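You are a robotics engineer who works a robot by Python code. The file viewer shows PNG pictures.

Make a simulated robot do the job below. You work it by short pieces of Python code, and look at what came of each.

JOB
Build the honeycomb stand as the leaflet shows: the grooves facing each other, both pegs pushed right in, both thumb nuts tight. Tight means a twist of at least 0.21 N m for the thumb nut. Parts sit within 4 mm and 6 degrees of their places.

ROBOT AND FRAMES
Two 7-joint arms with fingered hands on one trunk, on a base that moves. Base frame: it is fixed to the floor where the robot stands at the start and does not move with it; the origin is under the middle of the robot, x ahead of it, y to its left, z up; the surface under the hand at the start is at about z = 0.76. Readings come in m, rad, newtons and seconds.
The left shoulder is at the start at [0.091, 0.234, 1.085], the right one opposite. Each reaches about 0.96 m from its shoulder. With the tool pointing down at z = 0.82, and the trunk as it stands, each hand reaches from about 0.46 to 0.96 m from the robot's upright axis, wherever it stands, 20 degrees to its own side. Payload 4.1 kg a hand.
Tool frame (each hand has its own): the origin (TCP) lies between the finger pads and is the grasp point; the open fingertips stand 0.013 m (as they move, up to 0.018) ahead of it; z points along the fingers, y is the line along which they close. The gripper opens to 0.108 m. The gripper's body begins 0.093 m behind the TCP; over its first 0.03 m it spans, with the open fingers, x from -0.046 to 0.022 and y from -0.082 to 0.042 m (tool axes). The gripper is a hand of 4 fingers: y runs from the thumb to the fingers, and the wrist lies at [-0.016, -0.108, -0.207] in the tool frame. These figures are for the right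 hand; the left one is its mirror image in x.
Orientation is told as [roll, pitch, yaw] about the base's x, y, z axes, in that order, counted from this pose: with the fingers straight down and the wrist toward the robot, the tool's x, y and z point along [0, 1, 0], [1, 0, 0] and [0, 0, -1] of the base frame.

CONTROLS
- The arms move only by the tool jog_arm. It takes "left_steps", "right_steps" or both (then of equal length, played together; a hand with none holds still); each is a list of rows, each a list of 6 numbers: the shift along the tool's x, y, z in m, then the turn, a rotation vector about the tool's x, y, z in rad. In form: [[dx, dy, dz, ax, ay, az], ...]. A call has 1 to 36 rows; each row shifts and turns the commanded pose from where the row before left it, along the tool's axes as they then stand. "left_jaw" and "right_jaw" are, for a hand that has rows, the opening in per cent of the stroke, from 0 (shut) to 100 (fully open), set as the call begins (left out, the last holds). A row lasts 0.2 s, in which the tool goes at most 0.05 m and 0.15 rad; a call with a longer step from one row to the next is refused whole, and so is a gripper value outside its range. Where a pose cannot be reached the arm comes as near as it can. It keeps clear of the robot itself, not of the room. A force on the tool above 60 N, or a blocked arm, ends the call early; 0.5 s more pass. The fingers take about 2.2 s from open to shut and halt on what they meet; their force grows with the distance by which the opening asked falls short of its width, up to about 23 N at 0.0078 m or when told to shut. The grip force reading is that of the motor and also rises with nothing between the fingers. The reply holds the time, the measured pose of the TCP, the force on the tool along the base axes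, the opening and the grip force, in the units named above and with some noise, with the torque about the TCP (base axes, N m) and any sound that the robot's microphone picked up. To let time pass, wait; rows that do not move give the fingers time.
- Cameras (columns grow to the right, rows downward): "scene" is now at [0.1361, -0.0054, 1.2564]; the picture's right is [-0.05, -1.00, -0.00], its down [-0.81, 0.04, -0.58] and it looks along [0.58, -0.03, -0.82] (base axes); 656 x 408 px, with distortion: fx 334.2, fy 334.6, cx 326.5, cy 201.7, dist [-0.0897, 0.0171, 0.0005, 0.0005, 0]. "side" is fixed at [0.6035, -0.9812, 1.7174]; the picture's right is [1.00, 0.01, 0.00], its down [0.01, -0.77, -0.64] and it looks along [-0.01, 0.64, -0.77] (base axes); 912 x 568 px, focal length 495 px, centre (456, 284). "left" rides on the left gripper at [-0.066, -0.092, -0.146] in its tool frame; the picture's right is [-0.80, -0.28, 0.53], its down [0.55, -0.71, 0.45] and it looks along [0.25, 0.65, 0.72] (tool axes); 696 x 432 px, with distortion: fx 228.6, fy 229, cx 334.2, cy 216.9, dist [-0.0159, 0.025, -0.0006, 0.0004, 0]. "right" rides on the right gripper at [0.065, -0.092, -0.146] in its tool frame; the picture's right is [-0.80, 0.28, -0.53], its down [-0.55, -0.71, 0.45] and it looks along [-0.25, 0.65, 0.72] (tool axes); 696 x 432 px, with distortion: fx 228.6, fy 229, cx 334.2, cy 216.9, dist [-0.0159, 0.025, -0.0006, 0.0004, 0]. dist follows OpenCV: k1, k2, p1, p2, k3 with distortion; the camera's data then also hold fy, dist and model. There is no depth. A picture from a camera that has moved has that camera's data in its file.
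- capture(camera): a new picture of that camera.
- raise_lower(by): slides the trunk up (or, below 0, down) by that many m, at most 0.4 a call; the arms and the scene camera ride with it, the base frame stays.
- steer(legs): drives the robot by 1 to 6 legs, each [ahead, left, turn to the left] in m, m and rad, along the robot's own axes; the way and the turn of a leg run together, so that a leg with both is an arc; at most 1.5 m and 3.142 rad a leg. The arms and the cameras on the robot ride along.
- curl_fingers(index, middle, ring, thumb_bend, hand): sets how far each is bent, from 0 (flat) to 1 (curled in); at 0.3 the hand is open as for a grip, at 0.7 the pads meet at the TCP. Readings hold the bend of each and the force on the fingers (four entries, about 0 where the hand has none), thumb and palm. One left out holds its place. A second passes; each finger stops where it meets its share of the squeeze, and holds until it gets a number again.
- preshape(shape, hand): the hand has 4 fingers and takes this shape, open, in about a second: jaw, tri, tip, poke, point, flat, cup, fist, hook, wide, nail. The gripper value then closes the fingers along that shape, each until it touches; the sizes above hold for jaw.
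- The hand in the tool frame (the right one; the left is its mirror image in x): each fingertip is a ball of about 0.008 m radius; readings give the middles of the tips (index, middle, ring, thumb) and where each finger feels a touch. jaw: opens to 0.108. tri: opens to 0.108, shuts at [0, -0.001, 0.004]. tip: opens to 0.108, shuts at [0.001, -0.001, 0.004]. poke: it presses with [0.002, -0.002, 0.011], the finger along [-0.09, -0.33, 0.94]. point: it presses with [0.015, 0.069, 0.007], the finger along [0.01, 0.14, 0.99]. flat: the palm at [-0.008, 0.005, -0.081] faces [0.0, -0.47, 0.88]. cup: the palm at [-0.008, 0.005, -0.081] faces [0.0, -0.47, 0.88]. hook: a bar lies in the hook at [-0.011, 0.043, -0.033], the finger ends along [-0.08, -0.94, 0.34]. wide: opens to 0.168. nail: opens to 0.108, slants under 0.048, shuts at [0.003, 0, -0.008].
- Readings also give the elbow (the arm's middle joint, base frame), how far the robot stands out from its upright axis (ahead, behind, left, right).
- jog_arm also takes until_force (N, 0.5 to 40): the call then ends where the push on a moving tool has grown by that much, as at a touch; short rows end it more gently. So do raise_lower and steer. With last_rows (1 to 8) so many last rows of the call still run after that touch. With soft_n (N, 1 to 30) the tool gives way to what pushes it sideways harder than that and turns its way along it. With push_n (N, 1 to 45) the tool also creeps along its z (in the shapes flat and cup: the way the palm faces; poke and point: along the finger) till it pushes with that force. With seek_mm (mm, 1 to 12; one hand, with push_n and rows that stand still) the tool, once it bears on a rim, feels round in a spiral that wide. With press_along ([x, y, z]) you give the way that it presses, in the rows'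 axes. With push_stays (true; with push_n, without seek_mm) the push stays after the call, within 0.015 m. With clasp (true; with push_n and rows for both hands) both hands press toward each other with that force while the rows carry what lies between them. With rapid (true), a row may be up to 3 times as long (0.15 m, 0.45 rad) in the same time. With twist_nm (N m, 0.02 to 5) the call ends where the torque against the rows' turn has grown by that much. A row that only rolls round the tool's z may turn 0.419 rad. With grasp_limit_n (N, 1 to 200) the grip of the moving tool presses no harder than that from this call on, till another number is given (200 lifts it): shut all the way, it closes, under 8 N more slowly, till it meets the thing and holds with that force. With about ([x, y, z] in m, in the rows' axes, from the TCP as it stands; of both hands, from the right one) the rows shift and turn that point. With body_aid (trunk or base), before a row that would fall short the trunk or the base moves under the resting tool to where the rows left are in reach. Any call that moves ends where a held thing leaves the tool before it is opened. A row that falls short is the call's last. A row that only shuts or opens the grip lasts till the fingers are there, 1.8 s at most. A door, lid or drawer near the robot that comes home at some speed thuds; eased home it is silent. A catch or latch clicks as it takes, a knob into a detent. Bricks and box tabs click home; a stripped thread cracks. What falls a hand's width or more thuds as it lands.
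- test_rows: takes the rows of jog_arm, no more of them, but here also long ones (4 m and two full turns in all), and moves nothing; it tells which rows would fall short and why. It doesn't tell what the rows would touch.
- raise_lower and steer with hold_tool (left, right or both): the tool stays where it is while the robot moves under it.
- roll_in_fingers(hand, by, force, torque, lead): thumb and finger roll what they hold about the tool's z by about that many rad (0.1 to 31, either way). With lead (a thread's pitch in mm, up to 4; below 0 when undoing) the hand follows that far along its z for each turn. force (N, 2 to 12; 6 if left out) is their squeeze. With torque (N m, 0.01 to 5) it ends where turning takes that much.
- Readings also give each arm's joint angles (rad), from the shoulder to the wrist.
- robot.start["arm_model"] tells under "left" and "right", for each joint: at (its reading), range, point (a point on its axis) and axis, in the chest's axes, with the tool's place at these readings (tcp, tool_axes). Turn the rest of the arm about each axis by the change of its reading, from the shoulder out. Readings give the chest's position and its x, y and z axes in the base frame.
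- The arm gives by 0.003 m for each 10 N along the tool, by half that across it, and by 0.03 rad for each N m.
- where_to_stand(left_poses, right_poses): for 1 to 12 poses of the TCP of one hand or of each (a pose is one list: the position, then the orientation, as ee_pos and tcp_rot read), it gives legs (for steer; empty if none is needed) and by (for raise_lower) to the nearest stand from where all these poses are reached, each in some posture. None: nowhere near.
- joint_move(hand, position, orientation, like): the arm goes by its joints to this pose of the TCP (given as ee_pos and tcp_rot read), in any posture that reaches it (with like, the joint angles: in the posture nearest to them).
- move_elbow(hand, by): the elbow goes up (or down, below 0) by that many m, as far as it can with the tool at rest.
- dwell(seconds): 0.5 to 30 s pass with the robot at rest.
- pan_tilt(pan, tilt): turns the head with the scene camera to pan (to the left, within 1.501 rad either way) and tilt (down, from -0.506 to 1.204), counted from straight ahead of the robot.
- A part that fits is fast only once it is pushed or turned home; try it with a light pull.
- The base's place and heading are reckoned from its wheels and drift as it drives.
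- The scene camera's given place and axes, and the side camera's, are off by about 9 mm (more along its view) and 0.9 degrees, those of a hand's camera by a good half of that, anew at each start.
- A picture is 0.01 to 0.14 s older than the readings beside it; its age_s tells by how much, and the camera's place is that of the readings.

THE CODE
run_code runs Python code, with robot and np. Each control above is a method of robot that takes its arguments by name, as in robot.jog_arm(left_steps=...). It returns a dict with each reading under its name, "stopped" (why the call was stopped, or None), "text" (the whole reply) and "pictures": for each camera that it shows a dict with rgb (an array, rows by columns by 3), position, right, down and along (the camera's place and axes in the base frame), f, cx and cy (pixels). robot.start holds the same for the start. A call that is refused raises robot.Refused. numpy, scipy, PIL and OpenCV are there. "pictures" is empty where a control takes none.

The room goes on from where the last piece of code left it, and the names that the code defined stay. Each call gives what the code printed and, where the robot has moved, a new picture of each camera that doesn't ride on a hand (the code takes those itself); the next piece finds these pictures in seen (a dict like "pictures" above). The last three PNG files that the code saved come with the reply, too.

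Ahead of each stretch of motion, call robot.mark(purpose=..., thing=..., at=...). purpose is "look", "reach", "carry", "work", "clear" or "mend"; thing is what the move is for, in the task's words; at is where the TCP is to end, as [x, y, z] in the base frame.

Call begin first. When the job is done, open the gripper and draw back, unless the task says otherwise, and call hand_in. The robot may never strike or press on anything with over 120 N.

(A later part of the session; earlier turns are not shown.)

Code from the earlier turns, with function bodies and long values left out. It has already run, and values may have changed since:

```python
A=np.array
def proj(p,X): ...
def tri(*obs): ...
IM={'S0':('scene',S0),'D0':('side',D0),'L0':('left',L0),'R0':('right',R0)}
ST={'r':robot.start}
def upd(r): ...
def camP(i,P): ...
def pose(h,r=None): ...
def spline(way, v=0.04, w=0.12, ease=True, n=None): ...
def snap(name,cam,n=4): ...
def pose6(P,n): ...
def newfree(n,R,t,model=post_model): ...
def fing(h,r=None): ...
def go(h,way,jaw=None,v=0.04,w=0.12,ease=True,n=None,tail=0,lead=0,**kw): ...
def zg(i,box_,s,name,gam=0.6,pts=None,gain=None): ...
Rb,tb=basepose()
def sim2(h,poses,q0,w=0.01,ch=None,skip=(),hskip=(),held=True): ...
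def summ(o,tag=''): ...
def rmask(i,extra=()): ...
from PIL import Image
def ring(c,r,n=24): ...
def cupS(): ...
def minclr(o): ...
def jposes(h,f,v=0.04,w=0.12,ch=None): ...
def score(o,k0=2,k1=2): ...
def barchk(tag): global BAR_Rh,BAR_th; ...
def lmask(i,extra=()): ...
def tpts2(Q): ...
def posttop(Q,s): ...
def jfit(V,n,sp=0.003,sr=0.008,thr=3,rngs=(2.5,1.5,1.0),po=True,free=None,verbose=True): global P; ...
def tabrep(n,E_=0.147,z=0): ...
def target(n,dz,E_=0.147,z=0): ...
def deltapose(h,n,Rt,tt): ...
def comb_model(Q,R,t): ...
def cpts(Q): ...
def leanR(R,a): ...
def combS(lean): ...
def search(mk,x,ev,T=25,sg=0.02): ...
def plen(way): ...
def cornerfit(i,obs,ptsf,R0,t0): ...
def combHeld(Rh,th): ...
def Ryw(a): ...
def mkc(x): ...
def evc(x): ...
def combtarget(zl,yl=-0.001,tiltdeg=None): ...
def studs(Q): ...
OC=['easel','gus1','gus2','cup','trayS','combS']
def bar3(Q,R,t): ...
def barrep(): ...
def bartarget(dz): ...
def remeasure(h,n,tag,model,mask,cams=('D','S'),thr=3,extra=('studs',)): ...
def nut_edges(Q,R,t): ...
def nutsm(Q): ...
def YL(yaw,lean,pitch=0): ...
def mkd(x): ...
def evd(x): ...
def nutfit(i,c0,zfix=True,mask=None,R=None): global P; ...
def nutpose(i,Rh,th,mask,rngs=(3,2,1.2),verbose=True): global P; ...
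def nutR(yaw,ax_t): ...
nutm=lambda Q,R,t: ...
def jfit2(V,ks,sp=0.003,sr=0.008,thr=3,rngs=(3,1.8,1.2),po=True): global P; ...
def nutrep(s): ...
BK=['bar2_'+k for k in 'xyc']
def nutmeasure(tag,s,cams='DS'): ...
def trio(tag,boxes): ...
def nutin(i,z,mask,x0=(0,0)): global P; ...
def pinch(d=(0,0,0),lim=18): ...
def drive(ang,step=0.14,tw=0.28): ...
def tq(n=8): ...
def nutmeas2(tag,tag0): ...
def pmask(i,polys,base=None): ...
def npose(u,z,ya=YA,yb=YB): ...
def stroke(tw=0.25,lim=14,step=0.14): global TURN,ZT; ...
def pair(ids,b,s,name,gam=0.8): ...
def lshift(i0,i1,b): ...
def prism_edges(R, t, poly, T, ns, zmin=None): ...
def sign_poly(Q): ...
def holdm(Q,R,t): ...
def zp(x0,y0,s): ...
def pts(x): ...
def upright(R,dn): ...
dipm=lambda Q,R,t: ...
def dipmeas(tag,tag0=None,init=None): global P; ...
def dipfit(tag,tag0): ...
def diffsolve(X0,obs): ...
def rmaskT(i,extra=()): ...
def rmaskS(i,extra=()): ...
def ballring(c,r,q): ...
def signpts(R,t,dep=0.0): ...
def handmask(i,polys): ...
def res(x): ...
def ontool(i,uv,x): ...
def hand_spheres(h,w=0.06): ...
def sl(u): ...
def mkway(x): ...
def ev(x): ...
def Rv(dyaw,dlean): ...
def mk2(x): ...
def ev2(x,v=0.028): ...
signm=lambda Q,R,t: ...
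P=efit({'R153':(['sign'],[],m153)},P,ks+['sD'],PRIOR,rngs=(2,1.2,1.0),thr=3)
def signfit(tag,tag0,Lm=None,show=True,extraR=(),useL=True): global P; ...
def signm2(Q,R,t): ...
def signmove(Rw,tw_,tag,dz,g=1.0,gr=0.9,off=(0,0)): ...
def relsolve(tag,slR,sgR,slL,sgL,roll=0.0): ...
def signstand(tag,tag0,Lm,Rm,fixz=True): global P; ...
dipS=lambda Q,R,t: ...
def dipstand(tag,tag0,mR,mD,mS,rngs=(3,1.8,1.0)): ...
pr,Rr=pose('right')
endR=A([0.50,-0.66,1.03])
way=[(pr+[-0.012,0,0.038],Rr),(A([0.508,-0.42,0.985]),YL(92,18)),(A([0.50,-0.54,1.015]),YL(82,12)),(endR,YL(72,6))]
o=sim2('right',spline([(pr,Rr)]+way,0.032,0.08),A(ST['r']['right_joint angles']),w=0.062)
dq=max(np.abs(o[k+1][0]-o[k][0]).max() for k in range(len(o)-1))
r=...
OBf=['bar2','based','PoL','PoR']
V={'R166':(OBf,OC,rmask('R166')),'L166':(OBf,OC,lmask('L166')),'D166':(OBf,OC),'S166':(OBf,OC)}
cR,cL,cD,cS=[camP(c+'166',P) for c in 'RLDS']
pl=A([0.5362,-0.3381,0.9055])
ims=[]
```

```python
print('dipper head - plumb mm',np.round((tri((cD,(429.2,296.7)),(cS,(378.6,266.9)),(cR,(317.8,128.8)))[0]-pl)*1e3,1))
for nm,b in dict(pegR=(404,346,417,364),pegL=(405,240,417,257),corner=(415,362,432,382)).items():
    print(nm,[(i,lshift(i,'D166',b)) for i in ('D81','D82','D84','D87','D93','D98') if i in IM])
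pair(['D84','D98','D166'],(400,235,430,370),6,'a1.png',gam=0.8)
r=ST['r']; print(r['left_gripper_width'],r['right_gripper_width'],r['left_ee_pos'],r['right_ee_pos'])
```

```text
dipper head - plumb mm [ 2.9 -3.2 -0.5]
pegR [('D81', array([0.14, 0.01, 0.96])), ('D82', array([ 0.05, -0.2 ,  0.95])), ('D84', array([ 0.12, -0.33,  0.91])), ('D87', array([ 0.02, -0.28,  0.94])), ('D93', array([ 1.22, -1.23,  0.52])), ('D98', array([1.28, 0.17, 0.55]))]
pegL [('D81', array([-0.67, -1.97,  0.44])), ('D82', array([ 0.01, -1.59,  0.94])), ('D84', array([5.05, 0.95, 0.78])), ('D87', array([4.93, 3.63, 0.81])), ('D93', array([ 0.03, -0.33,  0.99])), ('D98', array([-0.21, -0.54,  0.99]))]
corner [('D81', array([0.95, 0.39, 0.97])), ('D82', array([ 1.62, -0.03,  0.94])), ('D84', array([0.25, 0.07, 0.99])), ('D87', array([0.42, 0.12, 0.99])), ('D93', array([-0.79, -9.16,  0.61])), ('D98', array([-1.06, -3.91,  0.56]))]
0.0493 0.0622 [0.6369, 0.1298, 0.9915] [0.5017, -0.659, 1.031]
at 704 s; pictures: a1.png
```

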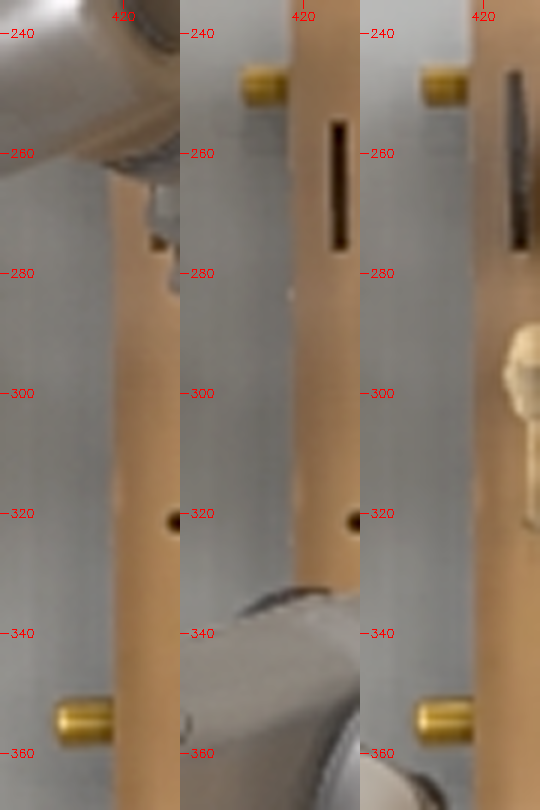

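Request:
hand_in()

```text
Handed in.
```

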